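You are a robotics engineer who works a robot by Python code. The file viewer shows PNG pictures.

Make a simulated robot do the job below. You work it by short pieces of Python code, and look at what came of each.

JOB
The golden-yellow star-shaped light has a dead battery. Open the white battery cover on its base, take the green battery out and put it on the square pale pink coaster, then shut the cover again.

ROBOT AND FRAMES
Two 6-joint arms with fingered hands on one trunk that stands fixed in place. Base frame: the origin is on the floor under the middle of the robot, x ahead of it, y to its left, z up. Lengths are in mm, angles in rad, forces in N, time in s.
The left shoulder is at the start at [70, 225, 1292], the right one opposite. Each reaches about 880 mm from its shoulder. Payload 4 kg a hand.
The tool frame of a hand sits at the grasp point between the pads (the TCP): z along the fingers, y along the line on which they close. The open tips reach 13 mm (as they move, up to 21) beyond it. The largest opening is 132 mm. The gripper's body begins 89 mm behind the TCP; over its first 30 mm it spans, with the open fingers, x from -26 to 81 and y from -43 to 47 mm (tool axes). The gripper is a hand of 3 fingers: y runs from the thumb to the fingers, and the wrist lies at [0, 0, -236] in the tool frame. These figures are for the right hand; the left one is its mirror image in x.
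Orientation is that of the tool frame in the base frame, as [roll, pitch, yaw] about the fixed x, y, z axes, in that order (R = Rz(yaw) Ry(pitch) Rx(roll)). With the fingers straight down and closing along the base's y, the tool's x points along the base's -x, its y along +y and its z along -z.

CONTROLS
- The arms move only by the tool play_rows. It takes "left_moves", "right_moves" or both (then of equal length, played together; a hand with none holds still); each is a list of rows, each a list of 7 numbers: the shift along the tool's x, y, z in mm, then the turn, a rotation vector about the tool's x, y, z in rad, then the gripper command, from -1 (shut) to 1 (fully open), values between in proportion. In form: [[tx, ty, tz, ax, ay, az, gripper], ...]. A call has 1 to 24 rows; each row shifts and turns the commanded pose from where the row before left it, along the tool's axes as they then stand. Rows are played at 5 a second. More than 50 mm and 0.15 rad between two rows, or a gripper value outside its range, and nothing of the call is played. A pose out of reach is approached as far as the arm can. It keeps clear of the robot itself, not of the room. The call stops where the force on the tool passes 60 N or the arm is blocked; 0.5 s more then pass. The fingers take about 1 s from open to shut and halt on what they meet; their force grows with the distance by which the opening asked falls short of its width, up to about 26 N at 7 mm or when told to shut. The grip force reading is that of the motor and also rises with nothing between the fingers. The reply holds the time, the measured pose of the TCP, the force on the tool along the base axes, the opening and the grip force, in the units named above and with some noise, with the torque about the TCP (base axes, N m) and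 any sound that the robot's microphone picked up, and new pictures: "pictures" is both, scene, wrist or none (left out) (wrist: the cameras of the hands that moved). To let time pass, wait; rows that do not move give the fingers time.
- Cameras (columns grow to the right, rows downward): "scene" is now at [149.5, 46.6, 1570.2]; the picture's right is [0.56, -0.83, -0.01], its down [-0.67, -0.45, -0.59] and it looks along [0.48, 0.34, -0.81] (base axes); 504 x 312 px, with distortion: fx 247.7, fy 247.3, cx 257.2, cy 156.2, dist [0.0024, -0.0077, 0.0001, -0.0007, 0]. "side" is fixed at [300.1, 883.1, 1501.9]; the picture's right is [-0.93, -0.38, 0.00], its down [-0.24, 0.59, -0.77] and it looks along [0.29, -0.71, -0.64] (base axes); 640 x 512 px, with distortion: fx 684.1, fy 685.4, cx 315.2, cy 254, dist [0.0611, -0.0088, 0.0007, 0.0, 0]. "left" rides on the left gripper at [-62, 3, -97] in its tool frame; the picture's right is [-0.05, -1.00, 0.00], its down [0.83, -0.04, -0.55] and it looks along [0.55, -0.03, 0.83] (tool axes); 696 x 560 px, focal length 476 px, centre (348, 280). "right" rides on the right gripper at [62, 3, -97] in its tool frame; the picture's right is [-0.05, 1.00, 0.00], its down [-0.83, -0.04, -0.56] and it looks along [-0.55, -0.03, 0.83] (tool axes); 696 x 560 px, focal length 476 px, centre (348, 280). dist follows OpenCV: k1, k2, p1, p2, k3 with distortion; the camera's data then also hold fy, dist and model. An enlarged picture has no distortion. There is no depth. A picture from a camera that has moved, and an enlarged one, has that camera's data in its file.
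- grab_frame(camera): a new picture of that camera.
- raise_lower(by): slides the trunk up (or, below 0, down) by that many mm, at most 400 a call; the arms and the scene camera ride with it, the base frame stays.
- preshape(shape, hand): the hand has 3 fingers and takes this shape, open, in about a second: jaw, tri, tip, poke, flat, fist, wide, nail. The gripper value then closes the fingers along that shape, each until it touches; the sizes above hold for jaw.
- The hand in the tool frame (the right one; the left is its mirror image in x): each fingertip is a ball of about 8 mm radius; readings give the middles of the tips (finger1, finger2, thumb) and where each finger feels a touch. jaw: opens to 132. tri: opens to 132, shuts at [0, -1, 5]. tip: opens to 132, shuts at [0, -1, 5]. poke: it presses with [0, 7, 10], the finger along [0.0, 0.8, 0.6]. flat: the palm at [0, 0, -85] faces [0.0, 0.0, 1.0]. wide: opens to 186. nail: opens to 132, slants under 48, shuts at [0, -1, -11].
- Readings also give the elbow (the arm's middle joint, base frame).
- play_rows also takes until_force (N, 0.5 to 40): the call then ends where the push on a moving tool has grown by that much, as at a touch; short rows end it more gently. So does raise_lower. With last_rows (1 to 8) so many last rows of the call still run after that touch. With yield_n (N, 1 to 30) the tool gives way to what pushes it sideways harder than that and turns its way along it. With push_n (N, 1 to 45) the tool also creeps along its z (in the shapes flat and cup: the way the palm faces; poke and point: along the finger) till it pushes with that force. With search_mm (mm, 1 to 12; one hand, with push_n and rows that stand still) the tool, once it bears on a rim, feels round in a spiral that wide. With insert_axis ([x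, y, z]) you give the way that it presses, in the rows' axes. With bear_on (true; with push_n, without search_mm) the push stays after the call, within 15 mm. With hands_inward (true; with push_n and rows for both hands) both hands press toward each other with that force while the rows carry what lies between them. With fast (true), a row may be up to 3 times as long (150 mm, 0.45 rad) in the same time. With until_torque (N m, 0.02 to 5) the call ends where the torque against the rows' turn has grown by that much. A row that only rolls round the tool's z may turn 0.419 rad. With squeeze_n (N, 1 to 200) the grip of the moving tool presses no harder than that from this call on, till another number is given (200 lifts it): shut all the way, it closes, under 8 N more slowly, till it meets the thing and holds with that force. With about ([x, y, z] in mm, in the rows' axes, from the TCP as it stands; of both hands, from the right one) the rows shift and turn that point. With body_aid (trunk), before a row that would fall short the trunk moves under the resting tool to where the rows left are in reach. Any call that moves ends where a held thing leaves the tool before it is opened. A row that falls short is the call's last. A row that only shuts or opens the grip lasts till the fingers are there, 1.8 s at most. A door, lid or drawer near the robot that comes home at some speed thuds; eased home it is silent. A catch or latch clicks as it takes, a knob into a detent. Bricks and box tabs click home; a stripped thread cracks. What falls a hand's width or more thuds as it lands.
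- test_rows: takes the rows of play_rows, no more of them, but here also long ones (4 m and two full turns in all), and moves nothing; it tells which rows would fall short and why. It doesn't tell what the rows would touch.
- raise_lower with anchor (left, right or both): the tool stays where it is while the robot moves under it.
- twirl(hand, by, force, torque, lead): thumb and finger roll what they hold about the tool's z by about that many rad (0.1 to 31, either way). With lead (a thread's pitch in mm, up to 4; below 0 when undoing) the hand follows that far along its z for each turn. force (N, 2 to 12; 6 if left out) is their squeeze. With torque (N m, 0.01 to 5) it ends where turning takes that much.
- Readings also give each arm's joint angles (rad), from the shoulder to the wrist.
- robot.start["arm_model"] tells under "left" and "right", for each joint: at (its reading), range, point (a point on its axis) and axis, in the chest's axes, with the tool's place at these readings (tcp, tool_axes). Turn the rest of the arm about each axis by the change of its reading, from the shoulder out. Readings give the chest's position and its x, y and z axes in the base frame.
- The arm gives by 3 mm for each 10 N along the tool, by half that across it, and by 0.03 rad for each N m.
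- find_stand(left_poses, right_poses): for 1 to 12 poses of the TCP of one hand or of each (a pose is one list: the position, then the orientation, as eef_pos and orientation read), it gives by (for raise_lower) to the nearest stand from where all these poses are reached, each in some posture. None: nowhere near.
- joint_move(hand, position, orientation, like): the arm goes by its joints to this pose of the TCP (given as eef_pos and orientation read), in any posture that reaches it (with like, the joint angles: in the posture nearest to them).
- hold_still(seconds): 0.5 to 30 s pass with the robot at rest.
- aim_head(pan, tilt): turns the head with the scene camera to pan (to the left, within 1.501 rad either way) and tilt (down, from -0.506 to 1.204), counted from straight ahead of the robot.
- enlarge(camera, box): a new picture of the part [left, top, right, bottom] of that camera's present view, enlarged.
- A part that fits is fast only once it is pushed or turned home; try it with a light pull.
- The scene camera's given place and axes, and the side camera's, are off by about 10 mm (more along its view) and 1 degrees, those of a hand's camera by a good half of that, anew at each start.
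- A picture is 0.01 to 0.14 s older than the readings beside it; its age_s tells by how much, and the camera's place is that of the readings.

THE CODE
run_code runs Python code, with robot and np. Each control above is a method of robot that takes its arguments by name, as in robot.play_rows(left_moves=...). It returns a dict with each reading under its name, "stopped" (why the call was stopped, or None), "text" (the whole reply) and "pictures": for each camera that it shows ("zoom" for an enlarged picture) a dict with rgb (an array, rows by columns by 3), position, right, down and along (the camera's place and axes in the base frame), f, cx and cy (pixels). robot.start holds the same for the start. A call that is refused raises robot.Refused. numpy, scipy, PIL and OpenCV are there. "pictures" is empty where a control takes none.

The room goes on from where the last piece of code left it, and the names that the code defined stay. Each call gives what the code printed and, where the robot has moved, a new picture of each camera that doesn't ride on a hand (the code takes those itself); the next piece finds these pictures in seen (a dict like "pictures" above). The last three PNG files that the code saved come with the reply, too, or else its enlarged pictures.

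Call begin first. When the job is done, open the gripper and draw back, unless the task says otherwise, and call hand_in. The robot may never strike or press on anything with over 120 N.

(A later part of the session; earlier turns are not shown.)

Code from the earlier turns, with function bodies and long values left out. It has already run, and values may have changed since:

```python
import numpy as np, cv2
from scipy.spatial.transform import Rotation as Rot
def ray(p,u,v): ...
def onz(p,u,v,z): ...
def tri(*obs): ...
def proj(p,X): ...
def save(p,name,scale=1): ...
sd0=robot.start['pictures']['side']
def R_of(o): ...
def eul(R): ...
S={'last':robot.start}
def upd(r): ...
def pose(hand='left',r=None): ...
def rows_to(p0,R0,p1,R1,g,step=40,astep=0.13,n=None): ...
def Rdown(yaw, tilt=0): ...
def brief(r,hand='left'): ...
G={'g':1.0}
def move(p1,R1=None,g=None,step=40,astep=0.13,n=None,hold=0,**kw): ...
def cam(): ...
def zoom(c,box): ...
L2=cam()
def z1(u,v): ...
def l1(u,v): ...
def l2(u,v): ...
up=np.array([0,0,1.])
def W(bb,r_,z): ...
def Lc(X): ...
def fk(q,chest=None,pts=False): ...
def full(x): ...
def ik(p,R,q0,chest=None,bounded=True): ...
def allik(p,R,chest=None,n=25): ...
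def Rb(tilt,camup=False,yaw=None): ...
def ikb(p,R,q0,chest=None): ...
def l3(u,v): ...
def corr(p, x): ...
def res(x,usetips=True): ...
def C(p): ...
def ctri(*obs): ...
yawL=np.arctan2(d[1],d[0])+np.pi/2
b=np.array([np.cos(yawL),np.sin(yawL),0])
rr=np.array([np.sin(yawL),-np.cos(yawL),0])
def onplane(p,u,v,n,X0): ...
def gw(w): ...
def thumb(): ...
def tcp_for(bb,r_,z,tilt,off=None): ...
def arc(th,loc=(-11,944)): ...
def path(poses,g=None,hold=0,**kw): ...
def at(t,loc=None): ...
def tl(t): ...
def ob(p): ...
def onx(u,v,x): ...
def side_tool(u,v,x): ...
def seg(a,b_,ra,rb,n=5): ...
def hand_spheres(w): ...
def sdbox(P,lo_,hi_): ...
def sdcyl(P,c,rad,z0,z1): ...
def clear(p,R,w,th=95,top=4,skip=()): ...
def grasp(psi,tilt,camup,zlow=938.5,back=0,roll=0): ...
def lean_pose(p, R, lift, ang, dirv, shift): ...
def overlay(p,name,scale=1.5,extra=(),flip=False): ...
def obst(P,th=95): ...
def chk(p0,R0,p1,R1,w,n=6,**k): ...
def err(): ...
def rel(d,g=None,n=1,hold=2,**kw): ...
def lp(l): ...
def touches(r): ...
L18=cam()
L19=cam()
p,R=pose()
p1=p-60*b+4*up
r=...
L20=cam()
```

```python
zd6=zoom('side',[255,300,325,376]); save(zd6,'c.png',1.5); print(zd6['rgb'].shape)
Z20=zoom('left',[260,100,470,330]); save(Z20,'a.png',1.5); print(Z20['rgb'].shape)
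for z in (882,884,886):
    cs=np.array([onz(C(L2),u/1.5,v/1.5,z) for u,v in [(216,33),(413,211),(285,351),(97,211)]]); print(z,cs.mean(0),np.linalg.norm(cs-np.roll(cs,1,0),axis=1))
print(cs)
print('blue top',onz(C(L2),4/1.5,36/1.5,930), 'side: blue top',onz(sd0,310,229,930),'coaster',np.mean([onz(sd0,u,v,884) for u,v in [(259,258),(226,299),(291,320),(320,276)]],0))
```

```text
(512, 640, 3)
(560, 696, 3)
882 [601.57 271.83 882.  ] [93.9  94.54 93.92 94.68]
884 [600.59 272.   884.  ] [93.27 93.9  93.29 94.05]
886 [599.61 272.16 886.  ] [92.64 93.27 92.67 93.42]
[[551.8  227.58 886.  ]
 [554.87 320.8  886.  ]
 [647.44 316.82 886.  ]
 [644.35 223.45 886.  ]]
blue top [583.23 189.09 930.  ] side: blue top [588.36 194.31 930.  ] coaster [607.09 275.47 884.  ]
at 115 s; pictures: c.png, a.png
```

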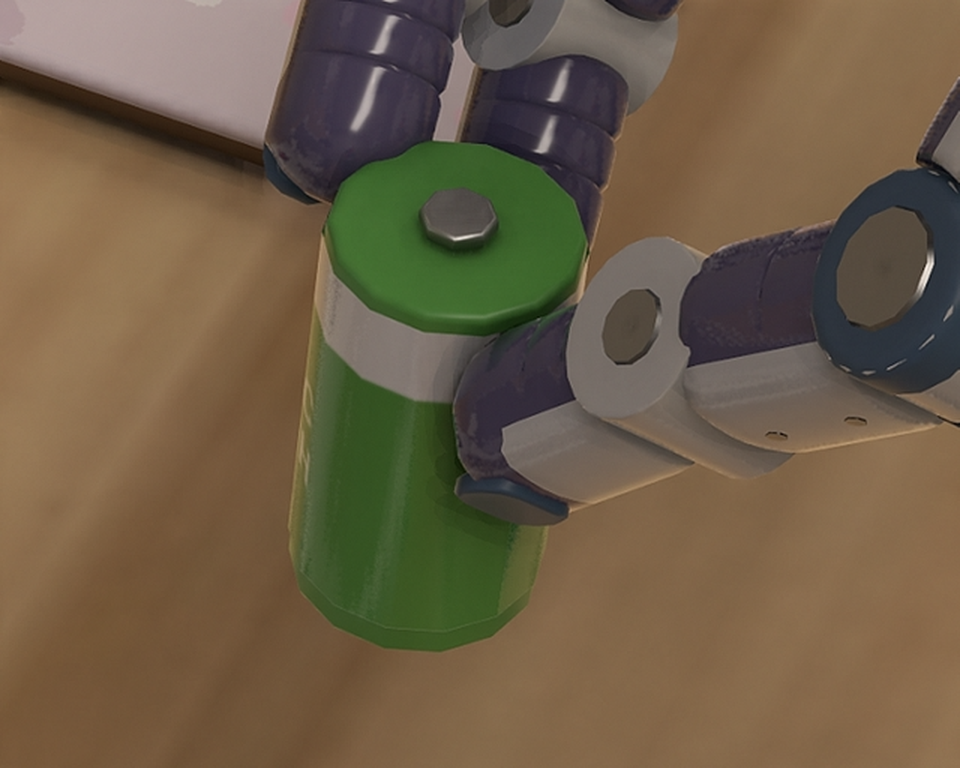

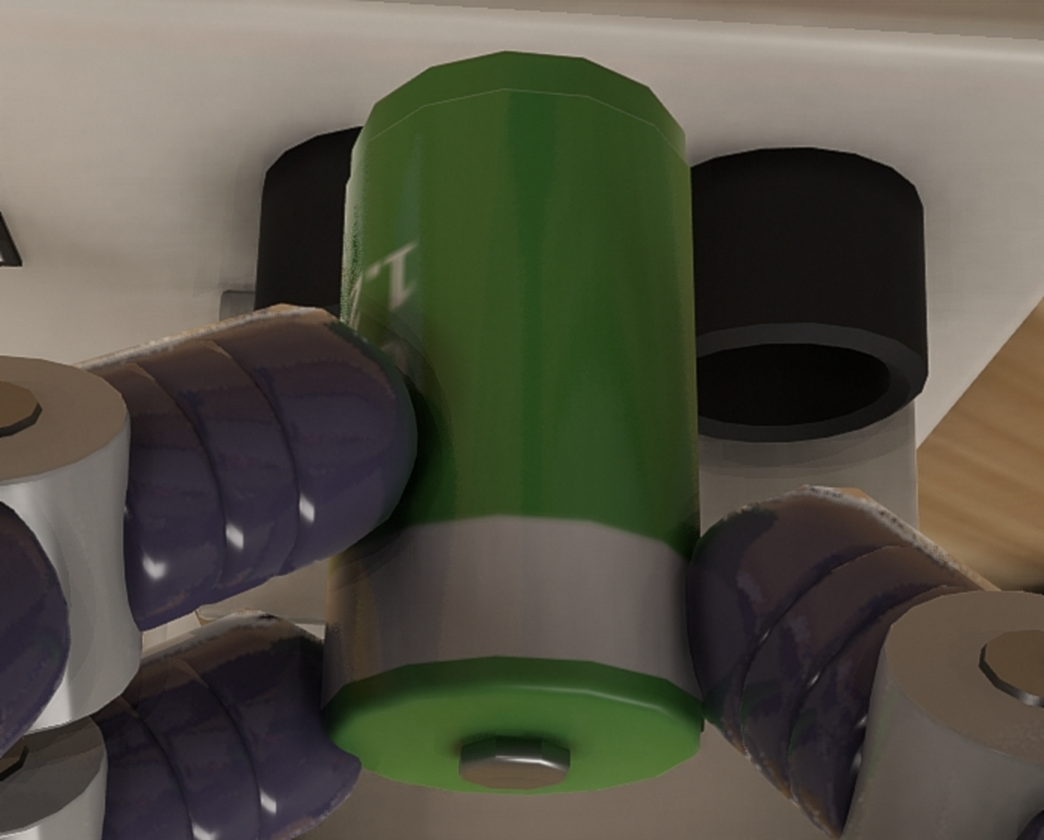

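```python
def plane_n(p,a,b_):
    n=np.cross(ray(p,a[0]/1.5,a[1]/1.5)[1],ray(p,b_[0]/1.5,b_[1]/1.5)[1]);return n/np.linalg.norm(n)
n1=plane_n(C(Z20),(519,180),(515,715)); n2=plane_n(zd6,(455.5,240),(417,555))
ax=np.cross(n1,n2);ax/=np.linalg.norm(ax);ax*=np.sign(ax[2]);print('axis',ax,np.degrees(np.arccos(ax[2])),ax@b,ax@rr)
p,R=pose(); axT=R.T@ax; print('in tool',axT,np.degrees(np.arctan2(axT[0],-axT[2])))
c=C(Z20);o,d=ray(c,514/1.5,732/1.5); dist=c['f']*26.0/(376/1.5); top=o+d*dist/(d@c['along'])
topT=R.T@(top-p); botT=topT-axT*48.5; print(topT,botT)
def upright_R(yaw):
    R0=Rb(np.radians(42),False,yaw); a=R0@axT; v=np.cross(a,up)
    return Rot.from_rotvec(v/np.linalg.norm(v)*np.arcsin(np.linalg.norm(v))).as_matrix()@R0
CO=np.array([601.5,272.5,883.])
Rp=upright_R(0.0); pp=CO-Rp@botT; print(pp,eul(Rp))
Sp,lab=hand_spheres(20);Pw=Sp[:,:3]@Rp.T+pp
print('blue clearance',(sdcyl(Pw,(584,190),14,878,931)-Sp[:,3]).min(),'lowest',(Pw[:,2]-Sp[:,3]).min())
w1=np.array([560,330,1000.]);Rw=upright_R(0.25)
rows=rows_to(p,R,w1,Rw,-1)+rows_to(w1,Rw,pp+25*up,Rp,-1)+rows_to(pp+25*up,Rp,pp,Rp,-1)
print(robot.test_rows(left_moves=rows)['text'])
print(ikb(w1,Rw,S['last']['left_joint angles']),ikb(pp,Rp,S['last']['left_joint angles']))
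```

```text
axis [-0.1  -0.06  0.99] 6.592187868883762 -0.11397929160235566 -0.013716876446498756
in tool [ 0.59 -0.02 -0.81] 36.022838683645205
[8.47 0.78 0.07] [-20.05   1.59  39.29]
[594.61 273.37 926.59] [-3.12 -0.63 -0.01]
blue clearance 27.002957228866364 lowest 907.0261329013777
every row is in reach
left fingertips at the last pose, as now bent (base frame): [[588.0, 254.0, 915.0], [607.0, 252.0, 930.0], [597.0, 289.0, 924.0]]
(array([ 2.41,  0.41,  0.  ,  2.17,  0.47,  0.52, -2.2 ]), np.float64(1.1499804614448297e-12)) (array([ 2.13,  0.2 ,  0.  ,  1.98, -0.01,  0.5 , -1.77]), np.float64(5.173015991783331e-13))
at 115 s; pictures: scene, side
```

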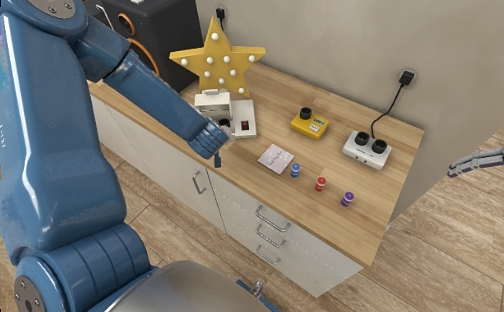

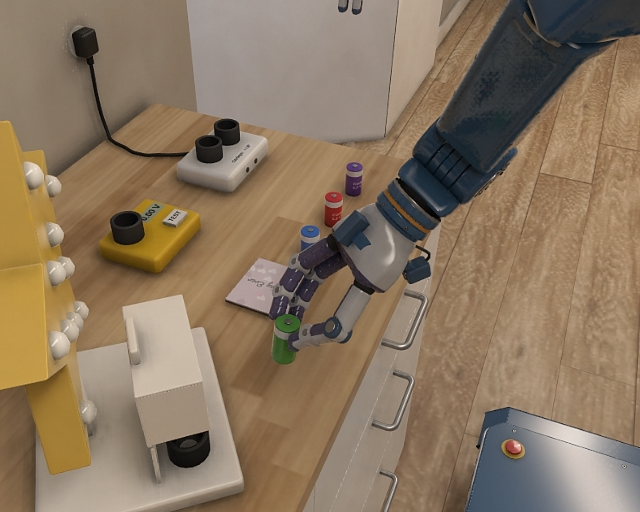

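```python
r=move(w1,Rw,step=10,astep=0.04,hold=1)
r=move(pp+20*up,Rp,step=8,astep=0.04,hold=3); print(r['left_fingertips'],r.get('left_touch'))
L21=cam(); save(L21,'a.png',1.5)
zd7=zoom('side',[210,200,350,325]); save(zd7,'c.png',1.5)
save(zoom('scene',[235,125,325,185]),'b.png',1.5)
```

```text
t 118.8 stopped None pos [561.0, 328.3, 1000.1] ori [-3.131, -0.626, 0.241] F [0.4, 0.2, -1.0] M [0.01, -0.02, -0.01] w 18.8 gf 6.9 q [2.409, 0.412, 0.0, 2.168, 0.463, 0.511, -2.197]
t 121.9 stopped None pos [592.9, 274.8, 944.8] ori [-3.117, -0.622, -0.016] F [1.3, -0.6, -1.1] M [-0.01, 0.0, -0.05] w 18.8 gf 6.6 q [2.192, 0.22, 0.0, 2.007, 0.019, 0.459, -1.82]
[[-11.8, 17.5, 6.4], [12.5, 18.8, 5.4], [0.5, -17.6, 4.4]] [[-7.0, 11.0, 8.1], [9.7, 12.6, 5.0], [1.4, -10.7, 5.2]]
at 122 s; pictures: scene, side, a.png, c.png, b.png
```

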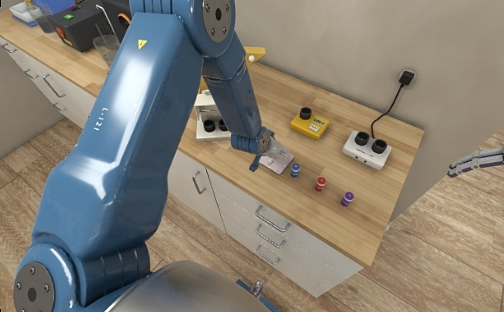

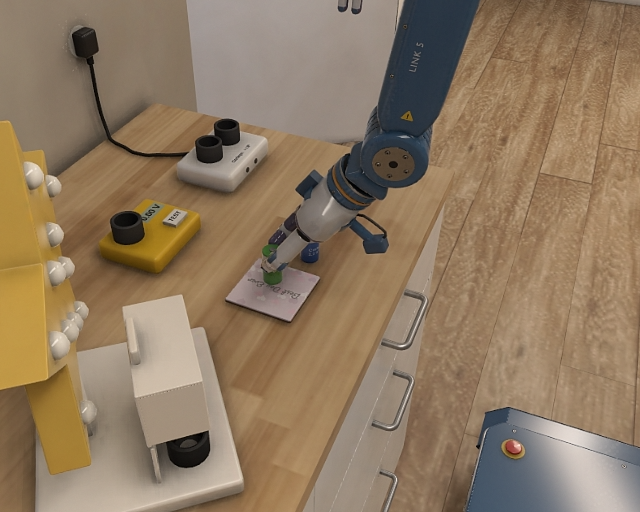

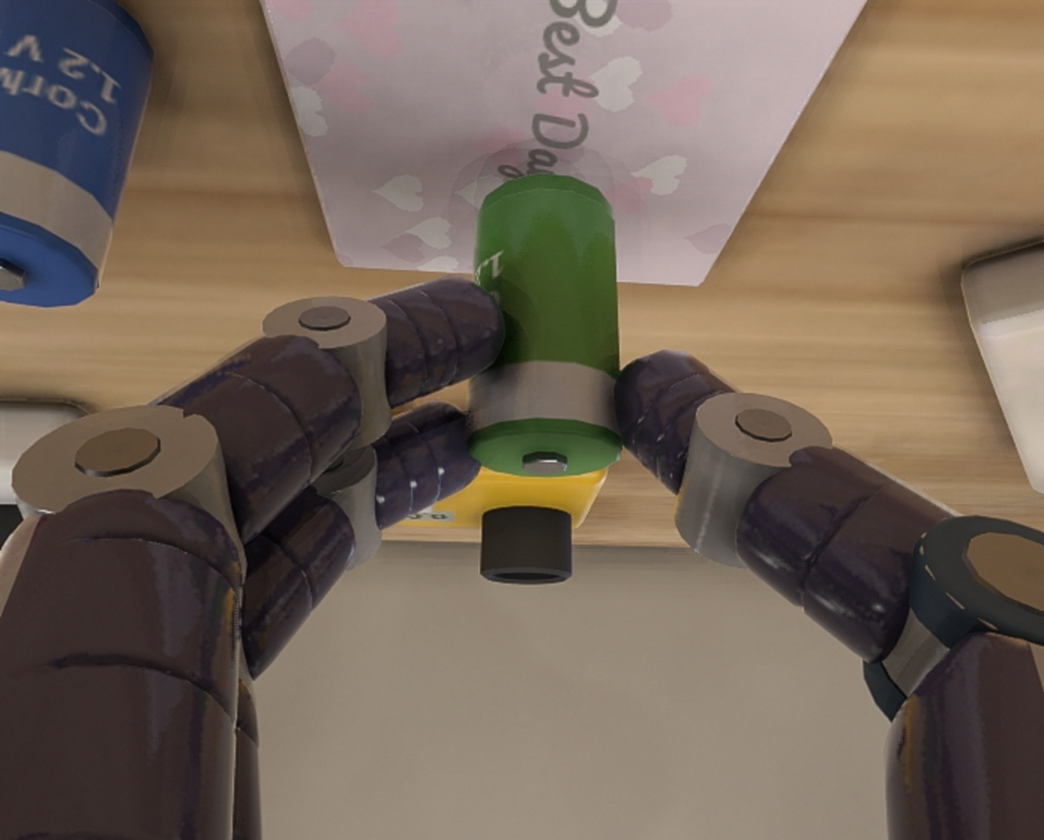

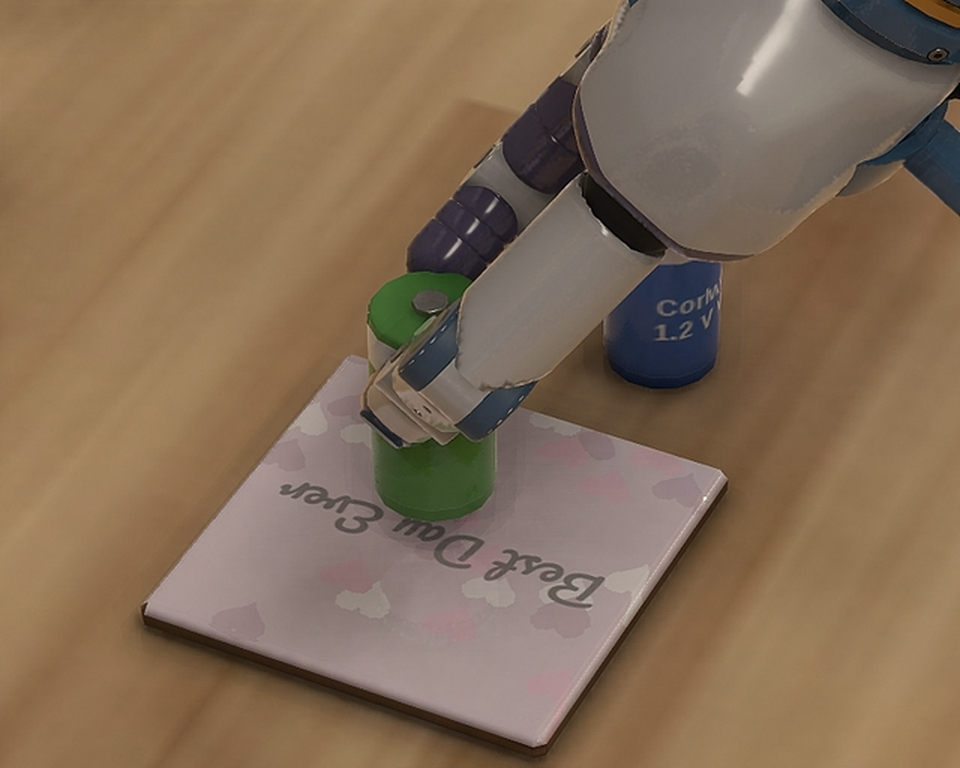

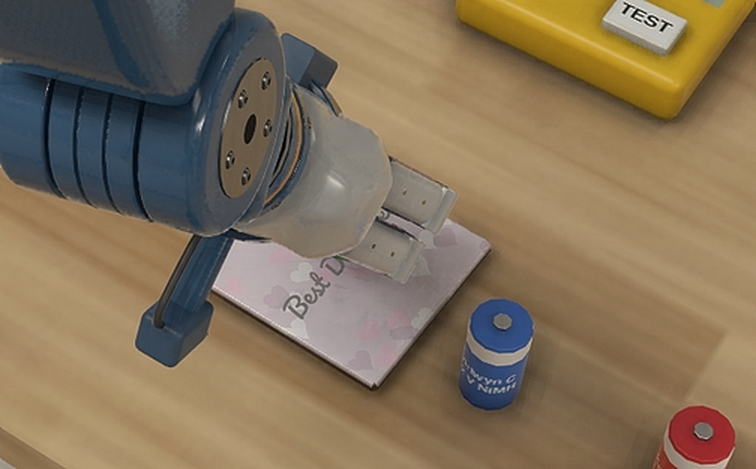

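```python
r=move(pp+6*up,Rp,step=3,hold=2,until_force=2)
if not r['stopped']:
    r=rel([0,0,-12],n=12,hold=0,until_force=2)
r=upd(robot.hold_still(seconds=0.8)); brief(r); print(r.get('left_mean force'),r['left_fingertips'],r.get('left_touch'))
p,R=pose(); print('bottom',p+R@botT)
L21=cam(); save(L21,'a.png',1.5)
zd7=zoom('side',[210,200,350,325]); save(zd7,'c.png',1.5)
```

```text
t 124.3 stopped None pos [595.2, 272.0, 932.9] ori [-3.123, -0.632, -0.013] F [0.3, -0.1, -0.7] M [-0.03, -0.01, -0.02] w 18.8 gf 7.4 q [2.152, 0.206, 0.0, 1.988, -0.007, 0.489, -1.78]
t 126.1 stopped stopped in row 7 (left hand): the force on the tool changed by as much as was asked; the commanded pose now lies on the row's line, as far along as the tool got pos [595.7, 272.5, 929.7] ori [-3.123, -0.632, -0.013] F [-0.9, 0.1, -1.0] M [-0.02, 0.03, 0.01] w 18.3 gf 6.9 q [2.142, 0.199, 0.0, 1.981, -0.012, 0.492, -1.77]
t 126.9 stopped None pos [595.7, 272.2, 930.0] ori [-3.123, -0.632, -0.013] F [-0.5, -1.1, -0.1] M [-0.01, 0.0, -0.02] w 18.3 gf 7.2 q [2.14, 0.202, 0.0, 1.981, -0.012, 0.492, -1.773]
[0.4, -0.2, -0.54] [[-12.2, 16.0, 6.0], [12.5, 18.8, 5.4], [0.5, -17.6, 4.4]] [[-8.1, 11.2, 8.4], [10.1, 12.6, 3.9], [0.5, -11.0, 5.1]]
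bottom [602.73 271.25 886.44]
at 127 s; pictures: scene, side, a.png, c.png
```

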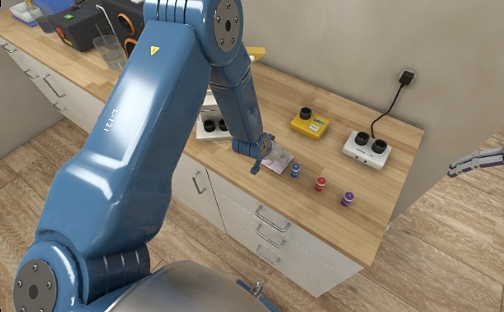

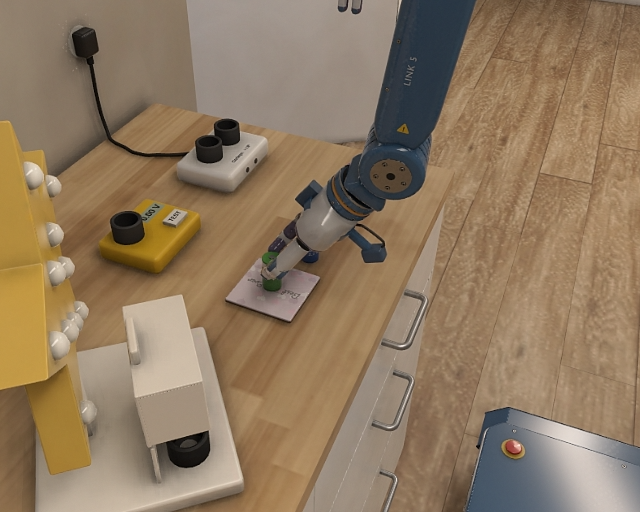

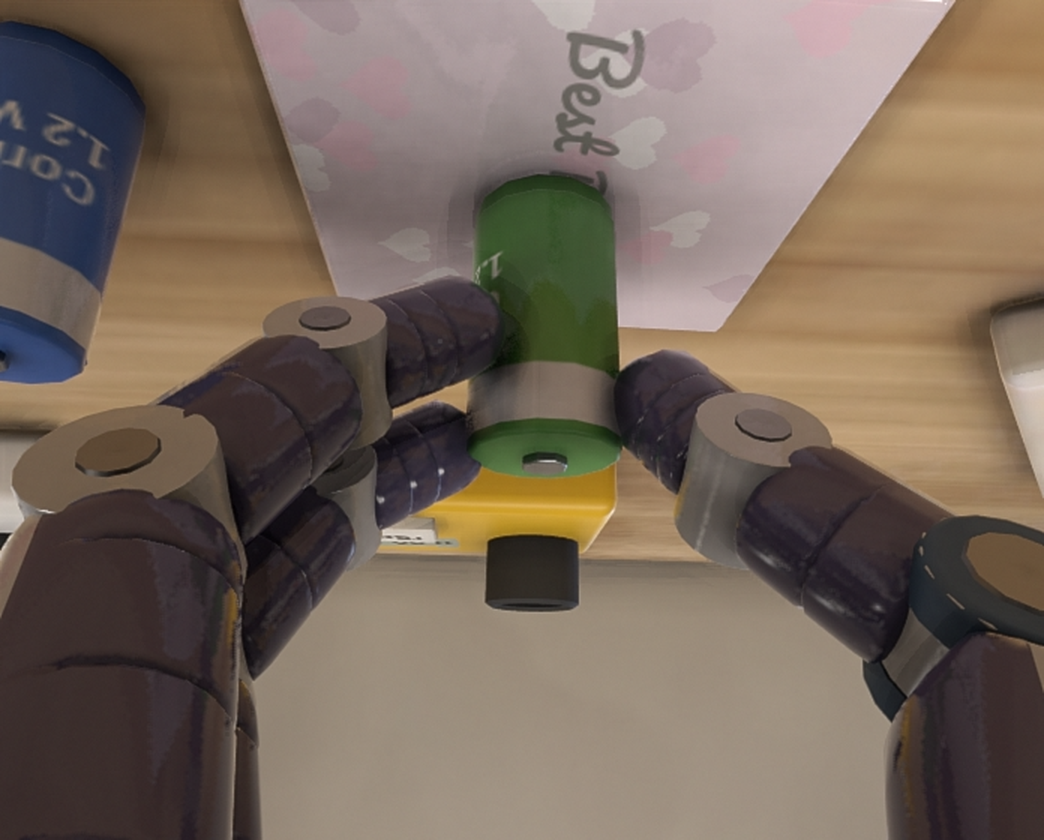

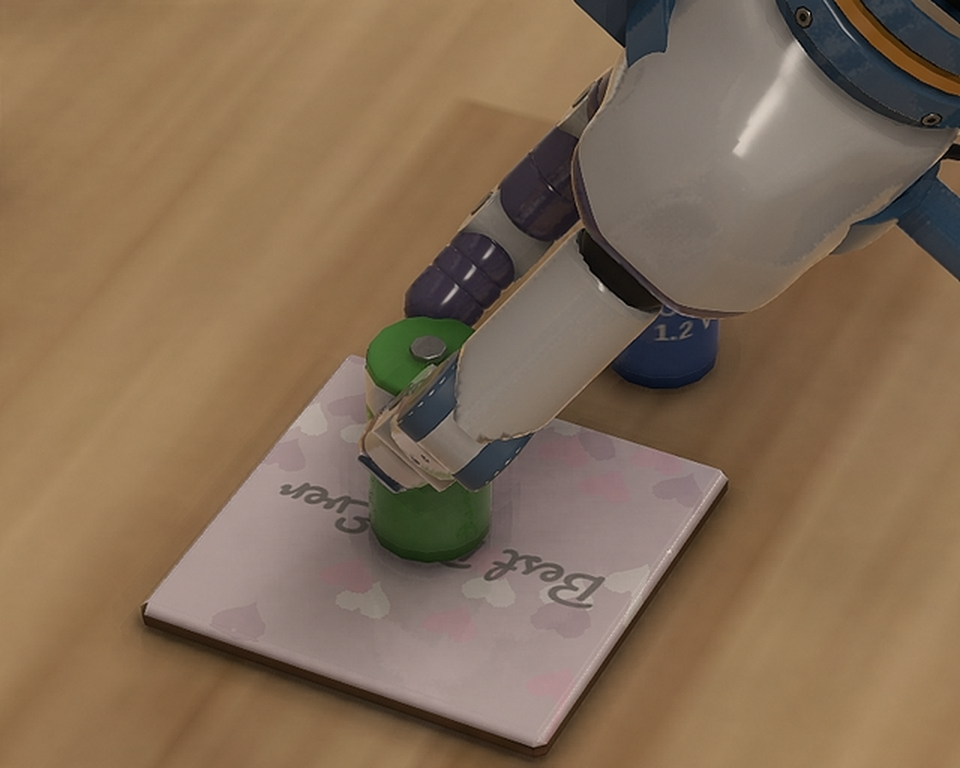

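```python
r=rel([0,0,-1.0],n=1,hold=4); print(r.get('left_mean force'))
if r['left_mean force'][2]<0.2:
    r=rel([0,0,-1.0],n=1,hold=4); print(r.get('left_mean force'))
if r['left_mean force'][2]>0.0:
    r=upd(robot.play_rows(left_moves=[[0,0,0,0,0,0,gw(w)] for w in (24,28,32,37,42,42,42)])); G['g']=gw(42); brief(r); print(r.get('left_touch'),r['left_fingertips'])
L21=cam(); save(L21,'a.png',1.5)
zd7=zoom('side',[210,200,350,325]); save(zd7,'c.png',1.5)
```

```text
t 128.0 stopped None pos [595.6, 272.6, 929.5] ori [-3.123, -0.634, -0.013] F [-0.1, 0.6, 0.8] M [0.01, -0.01, -0.04] w 18.3 gf 7.0 q [2.138, 0.204, 0.0, 1.979, -0.014, 0.494, -1.773]
[-0.05, -0.23, 1.45]
t 130.8 stopped None pos [595.6, 273.2, 929.6] ori [-3.123, -0.632, -0.013] F [-0.7, 0.1, -0.9] M [0.03, -0.02, 0.02] w 41.1 gf 0.1 q [2.138, 0.204, 0.0, 1.979, -0.014, 0.494, -1.773]
None [[-11.8, 29.2, 5.9], [11.9, 28.8, 4.7], [0.0, -30.1, 4.4]]
at 131 s; pictures: scene, side, a.png, c.png
```

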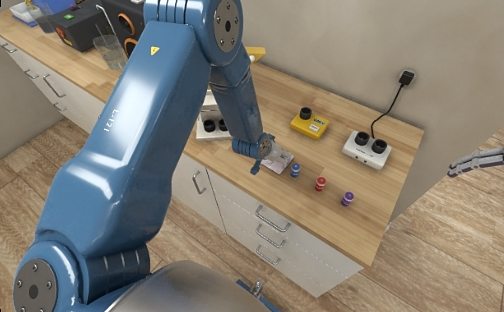

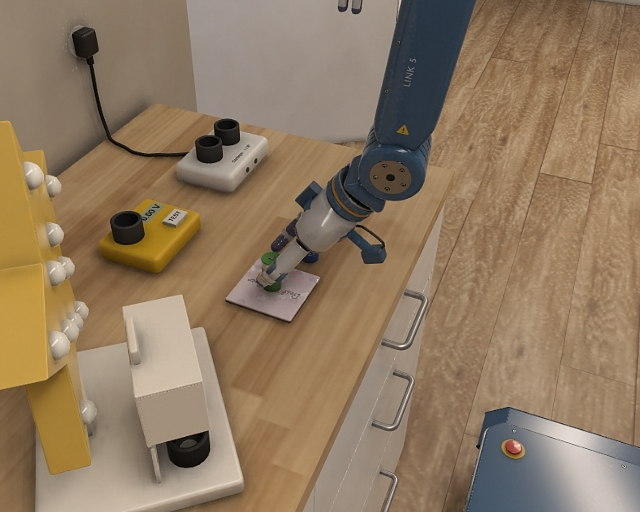

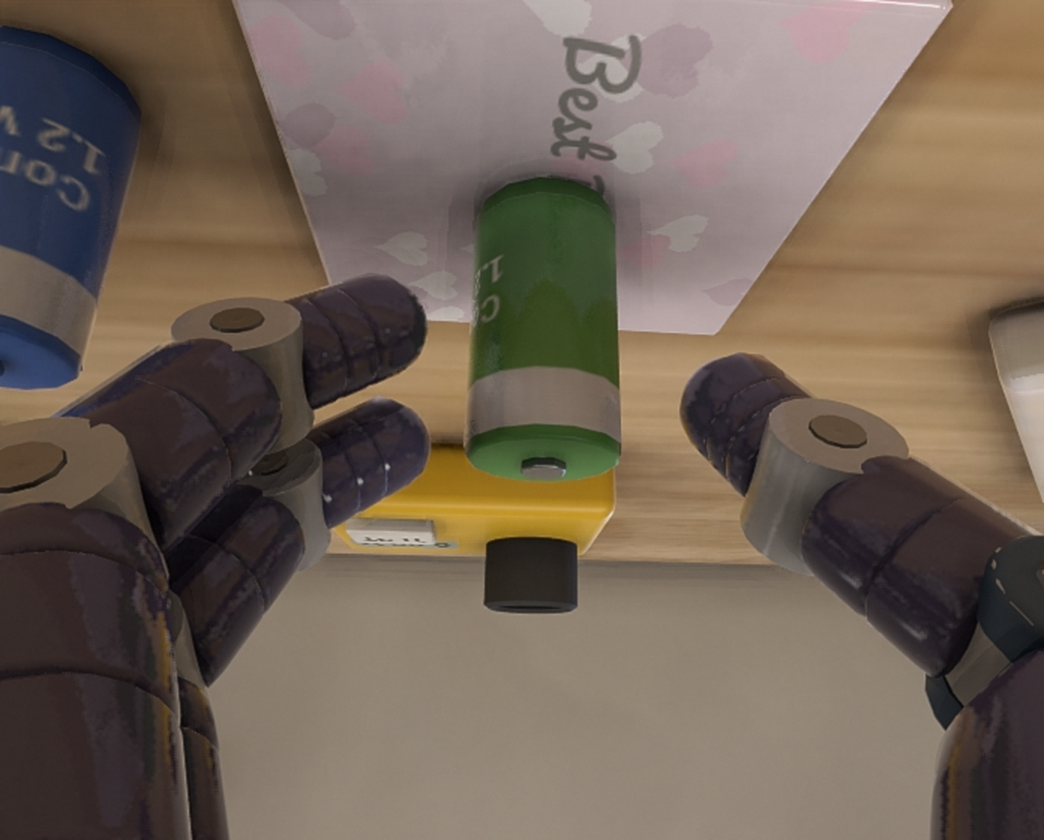

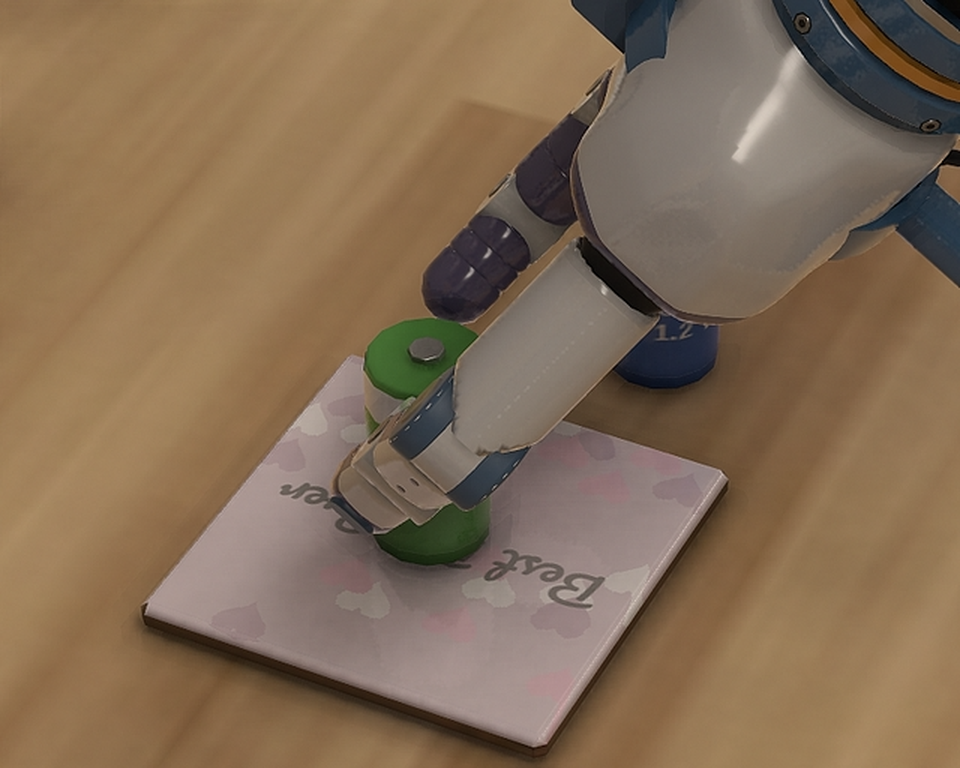

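```python
p,R=pose()
r=move(p-45*R[:,2],R,step=6,hold=1,until_force=3)
r=move(np.array([545,300,1050.]),R,step=15,hold=2)
r=upd(robot.play_rows(left_moves=[[0,0,0,0,0,0,gw(90)]]*4,squeeze_n=10)); G['g']=gw(90); print(r['left_fingertips'])
TH=np.array([0,-53.7,4.1])
H=np.array([67.5,962.])
def tp(bb,r_,z,tilt,psi=12):
    R=Rb(np.radians(tilt),False,yawL+np.radians(psi)); return W(bb,r_,z)-R@TH,R
q=np.array(S['last']['left_joint angles'])
for t,loc,tilt in [(95,(-30,920),50),(95,(-10,920),50),(70,(-10,920),52),(35,(-10,920),58),(35,(-7,985),42),(0,(-7,968),45)]:
    a=arc(t,loc);pp_,R_=tp(a[0],5,a[1],tilt);q,e=ikb(pp_,R_,q)
    print(t,a,q.round(2),round(e,1),clear(pp_,R_,90,th=t,top=4))
```

```text
t 133.0 stopped None pos [569.1, 270.8, 966.8] ori [-3.122, -0.633, -0.012] F [0.0, -0.1, 0.8] M [0.03, -0.04, 0.0] w 41.1 gf 0.1 q [2.276, 0.244, 0.0, 2.129, 0.047, 0.51, -1.868]
t 135.0 stopped None pos [544.3, 300.5, 1048.4] ori [-3.123, -0.631, -0.016] F [0.2, -0.2, 0.4] M [0.01, -0.01, 0.02] w 41.1 gf 0.2 q [2.615, 0.559, 0.0, 2.281, 0.529, 0.431, -2.595]
[[-11.5, 53.4, 4.9], [11.6, 52.5, 5.0], [0.5, -53.6, 4.4]]
95 [  34.16 1062.79] [ 2.36  0.42  0.    1.81  1.07  0.75 -2.33] 0.0 [(22.1, 'front', 't0'), (26.8, 'tab', 't0'), (33.1, 'star', 'f+16'), (42.2, 'top', 't16')]
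95 [  32.41 1042.87] [ 2.31  0.41  0.    1.8   1.02  0.75 -2.27] 0.0 [(2.1, 'front', 't0'), (24.1, 'tab', 't0'), (33.4, 'top', 't0'), (34.9, 'star', 'f+16')]
70 [   1.53 1020.46] [ 2.26  0.36  0.    1.9   0.91  0.84 -2.06] 0.0 [(2.0, 'front', 't0'), (23.8, 'tab', 't0'), (33.2, 'top', 't0'), (41.7, 'Rwall', 't0')]
35 [-20.07 972.05] [ 2.07  0.26  0.    1.91  0.79  1.   -1.78] 0.0 [(1.9, 'front', 't0'), (23.4, 'tab', 't1'), (32.4, 'switch', 'f-16'), (32.9, 'top', 't0')]
35 [  19.67 1023.57] [ 2.32  0.44  0.    1.78  1.19  0.65 -2.43] 0.0 [(14.7, 'front', 't0'), (14.7, 'top', 't0'), (16.5, 'tab', 't0'), (45.8, 'Rwall', 't0')]
0 [ -7. 968.] [ 2.17  0.37  0.    1.83  0.94  0.72 -2.07] 0.0 [(-0.4, 'tab', 't0'), (0.2, 'front', 't0'), (0.2, 'top', 't0'), (25.1, 'switch', 'f-0')]
at 137 s; pictures: scene, side
```

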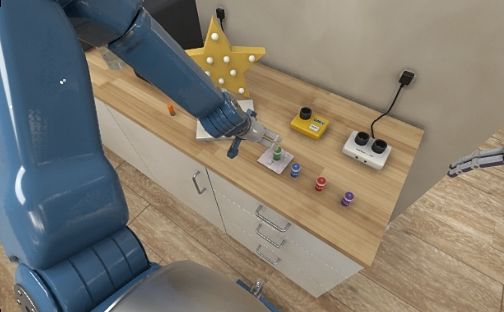

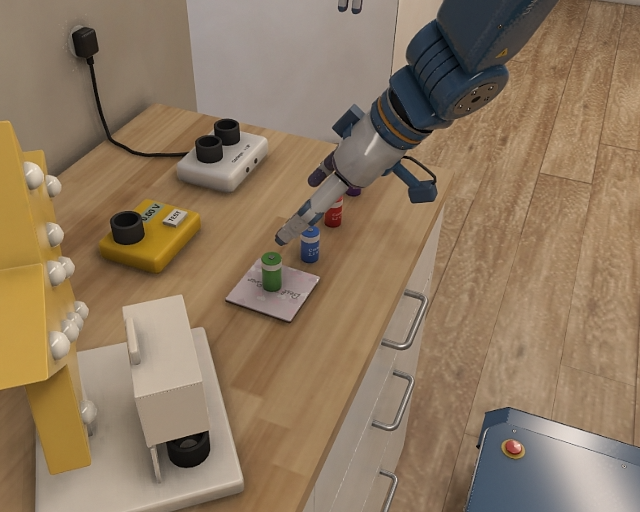

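```python
def tp(bb,r_,z,tilt,psi=3):
    R=Rb(np.radians(tilt),False,yawL+np.radians(psi)); return W(bb,r_,z)-R@TH,R
p1,R1=tp(-30,5,1070,50); p2,R2=tp(32,5,1055,50)
print(chk(*pose(),p1,R1,90,n=10),chk(p1,R1,p2,R2,90))
print(robot.test_rows(left_moves=rows_to(*pose(),p1,R1,G['g'])+rows_to(p1,R1,p2,R2,G['g']))['text'])
r=move(p1,R1,step=15,astep=0.06,hold=2)
r=move(p2,R2,step=8,hold=3,until_force=3); print(thumb())
L22=cam(); overlay(L22,'a.png')
save(zoom('side',[60,220,340,444]),'c.png',1.5)
```

```text
(51.2, 'front', 't16') (14.1, 'front', 't0')
every row is in reach
left fingertips at the last pose, as now bent (base frame): [[653.0, 433.0, 1047.0], [664.0, 444.0, 1065.0], [585.0, 515.0, 1057.0]]
t 140.9 stopped None pos [572.8, 433.5, 1074.3] ori [3.138, -0.872, 0.761] F [-0.7, 0.7, -1.2] M [0.03, 0.0, -0.02] w 88.2 gf 0.1 q [2.51, 0.487, 0.0, 2.131, 0.81, 0.855, -2.206]
t 144.2 stopped None pos [618.2, 473.8, 1056.7] ori [-3.136, -0.874, 0.754] F [0.0, 0.1, 0.0] M [-0.02, 0.0, 0.0] w 88.2 gf 0.0 q [2.395, 0.525, 0.0, 1.906, 0.815, 0.749, -2.302]
[  31.59    3.83 1054.45]
at 144 s; pictures: scene, side, a.png, c.png
```

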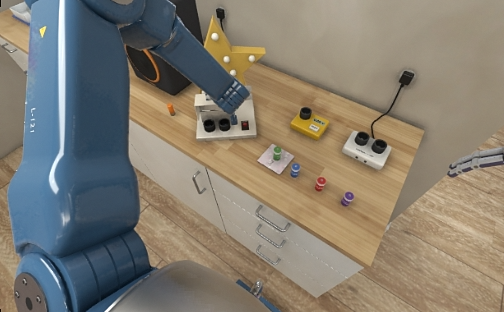

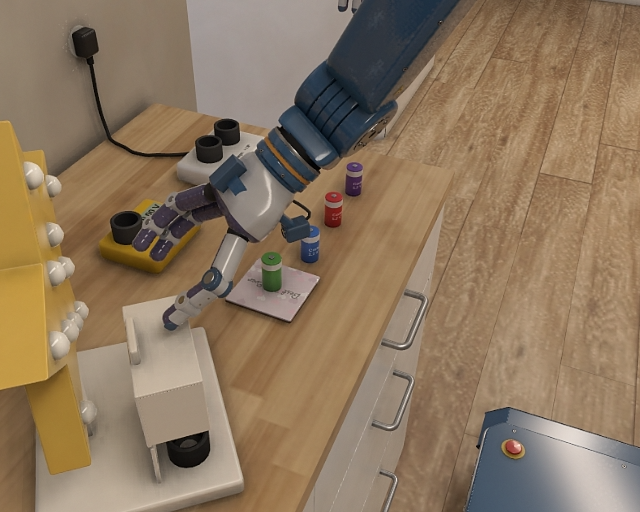

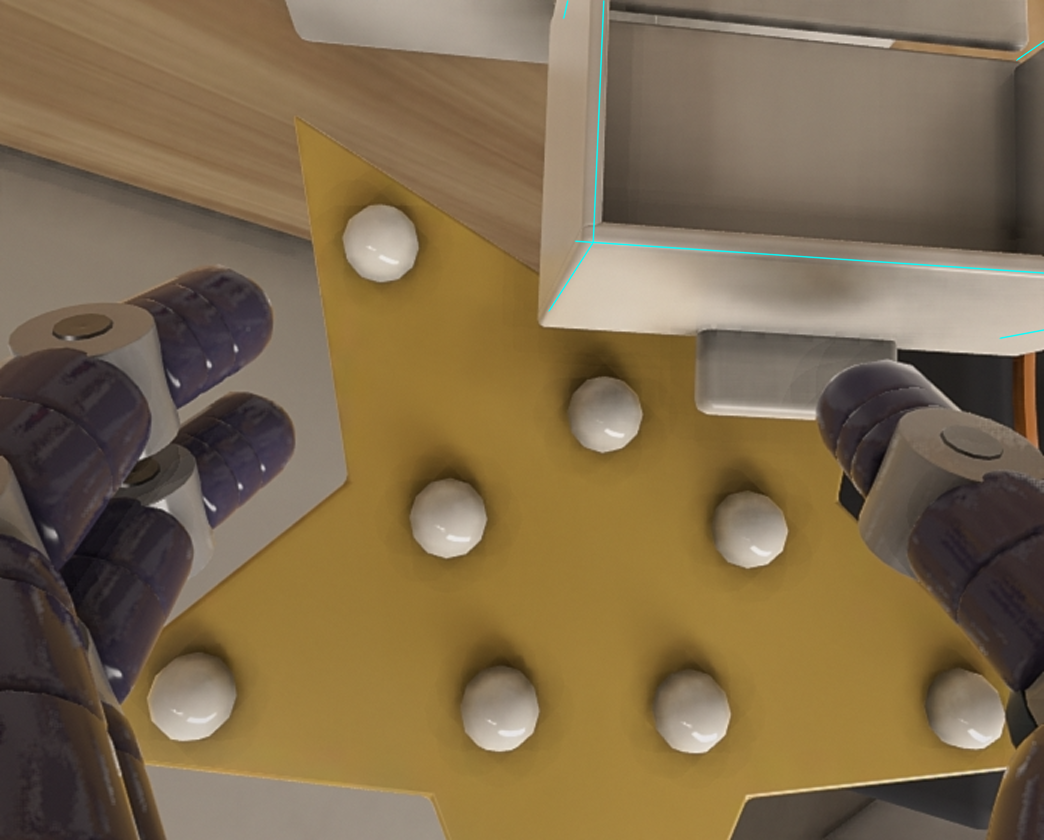

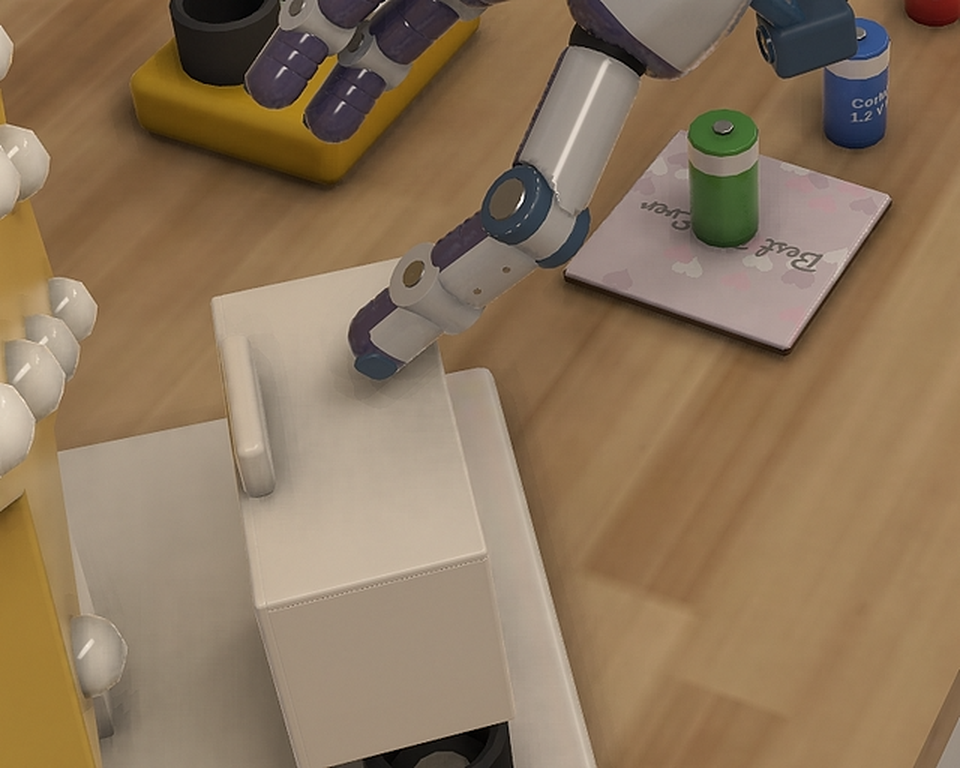

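```python
def ca(t,loc=(-10,920),tilt=None):
    a=arc(t,loc); return tp(a[0],4,a[1],50+(95-t)/60*6 if tilt is None else tilt)
r=path([ca(95,(-k,920)) for k in (19,16,13,11)]+[ca(t) for t in np.arange(93,69,-2)],hold=3,until_force=4); print(thumb())
L22=cam(); save(L22,'a.png',1.5)
save(zoom('side',[60,260,340,484]),'c.png',1.5)
```

```text
t 148.2 stopped None pos [598.0, 454.4, 1024.7] ori [3.13, -0.91, 0.766] F [-0.4, 0.0, 0.4] M [0.0, -0.01, 0.0] w 89.9 gf 0.1 q [2.307, 0.476, 0.0, 1.986, 0.667, 0.853, -2.063]
    left_mean force [0.17, -0.06, 0.27]
    right_mean force [0.1, -0.02, -0.17]
[   3.8     5.56 1022.01]
at 148 s; pictures: scene, side, a.png, c.png
```

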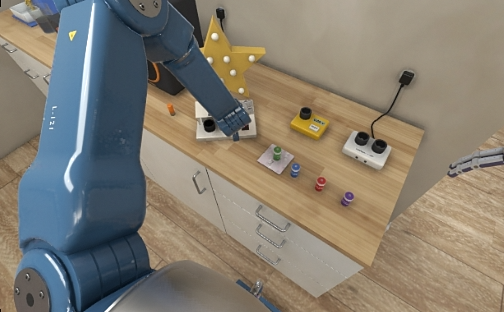

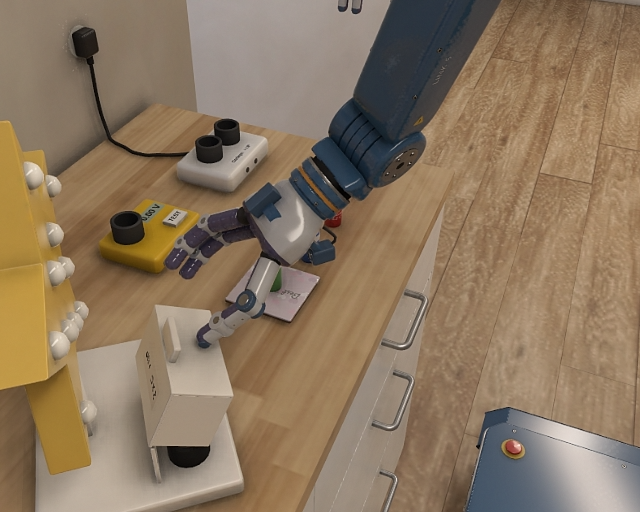

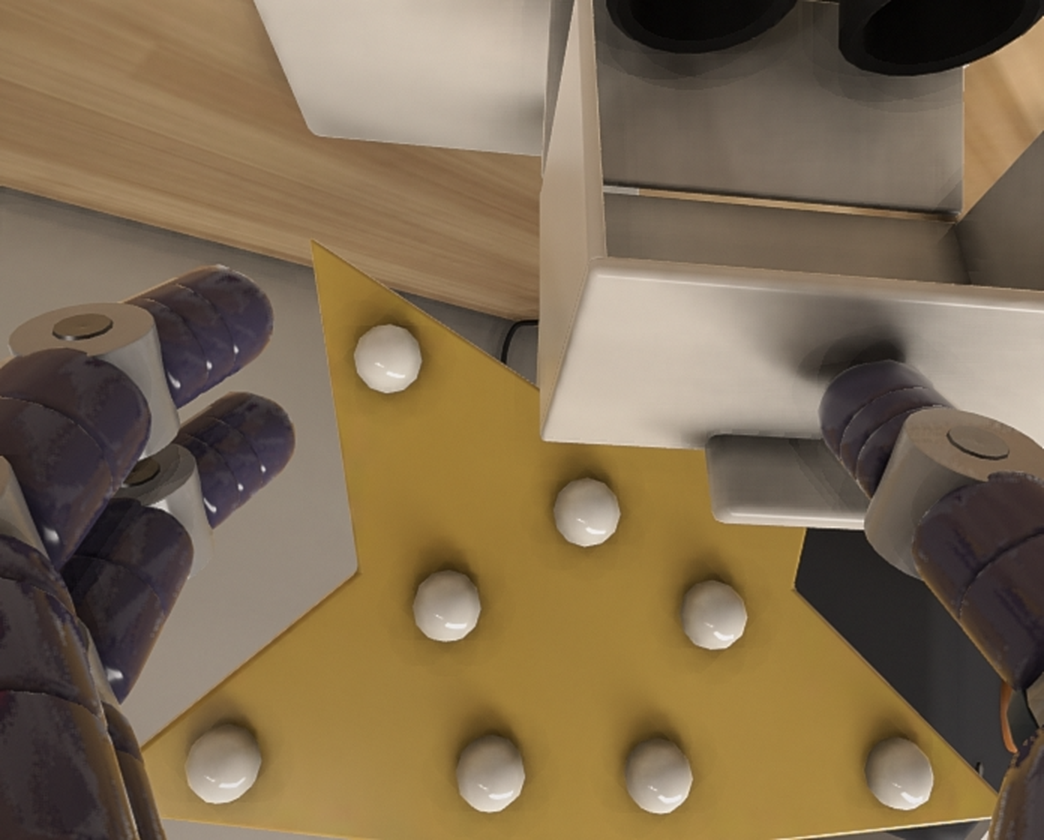

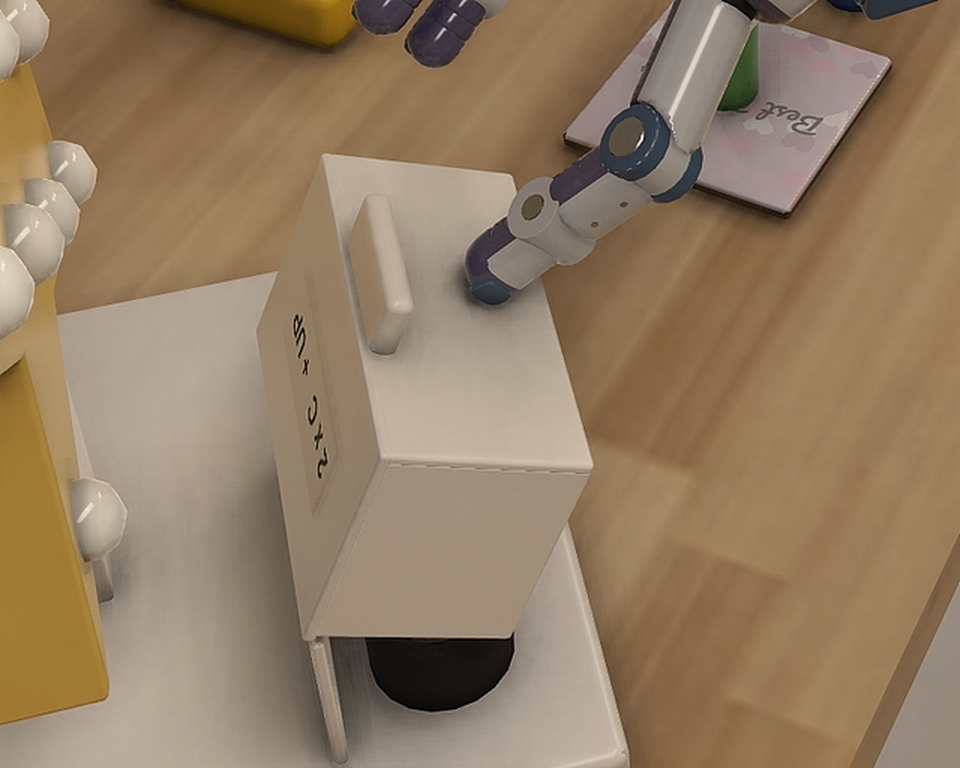

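```python
r=path([ca(t) for t in np.arange(69,36,-2)],hold=3,until_force=4); print(thumb())
save(zoom('side',[60,280,340,504]),'b.png',1.5)
if not r['stopped']:
    r=path([ca(37,(-k,920)) for k in (16,24,32)],hold=3); print(thumb())
L22=cam(); save(L22,'a.png',1.5)
save(zoom('side',[60,280,340,504]),'c.png',1.5)
```

```text
t 152.4 stopped None pos [579.4, 441.8, 976.9] ori [-3.133, -0.981, 0.743] F [-0.9, -1.3, -0.4] M [0.03, 0.04, 0.03] w 89.9 gf 0.0 q [2.126, 0.387, 0.0, 2.002, 0.545, 1.009, -1.82]
    left_mean force [-0.01, -0.29, 0.0]
    right_mean force [-0.23, 0.03, 0.24]
[-18.02   3.09 975.12]
t 153.7 stopped None pos [565.5, 429.4, 989.5] ori [-3.139, -0.968, 0.757] F [-0.2, 0.0, 0.2] M [0.01, -0.01, -0.02] w 89.9 gf 0.0 q [2.18, 0.37, 0.0, 2.077, 0.572, 1.025, -1.812]
    left_mean force [-0.15, -0.23, -0.02]
    right_mean force [-0.05, 0.23, 0.29]
[-37.15   3.53 987.5 ]
at 154 s; pictures: scene, side, b.png, a.png, c.png
```

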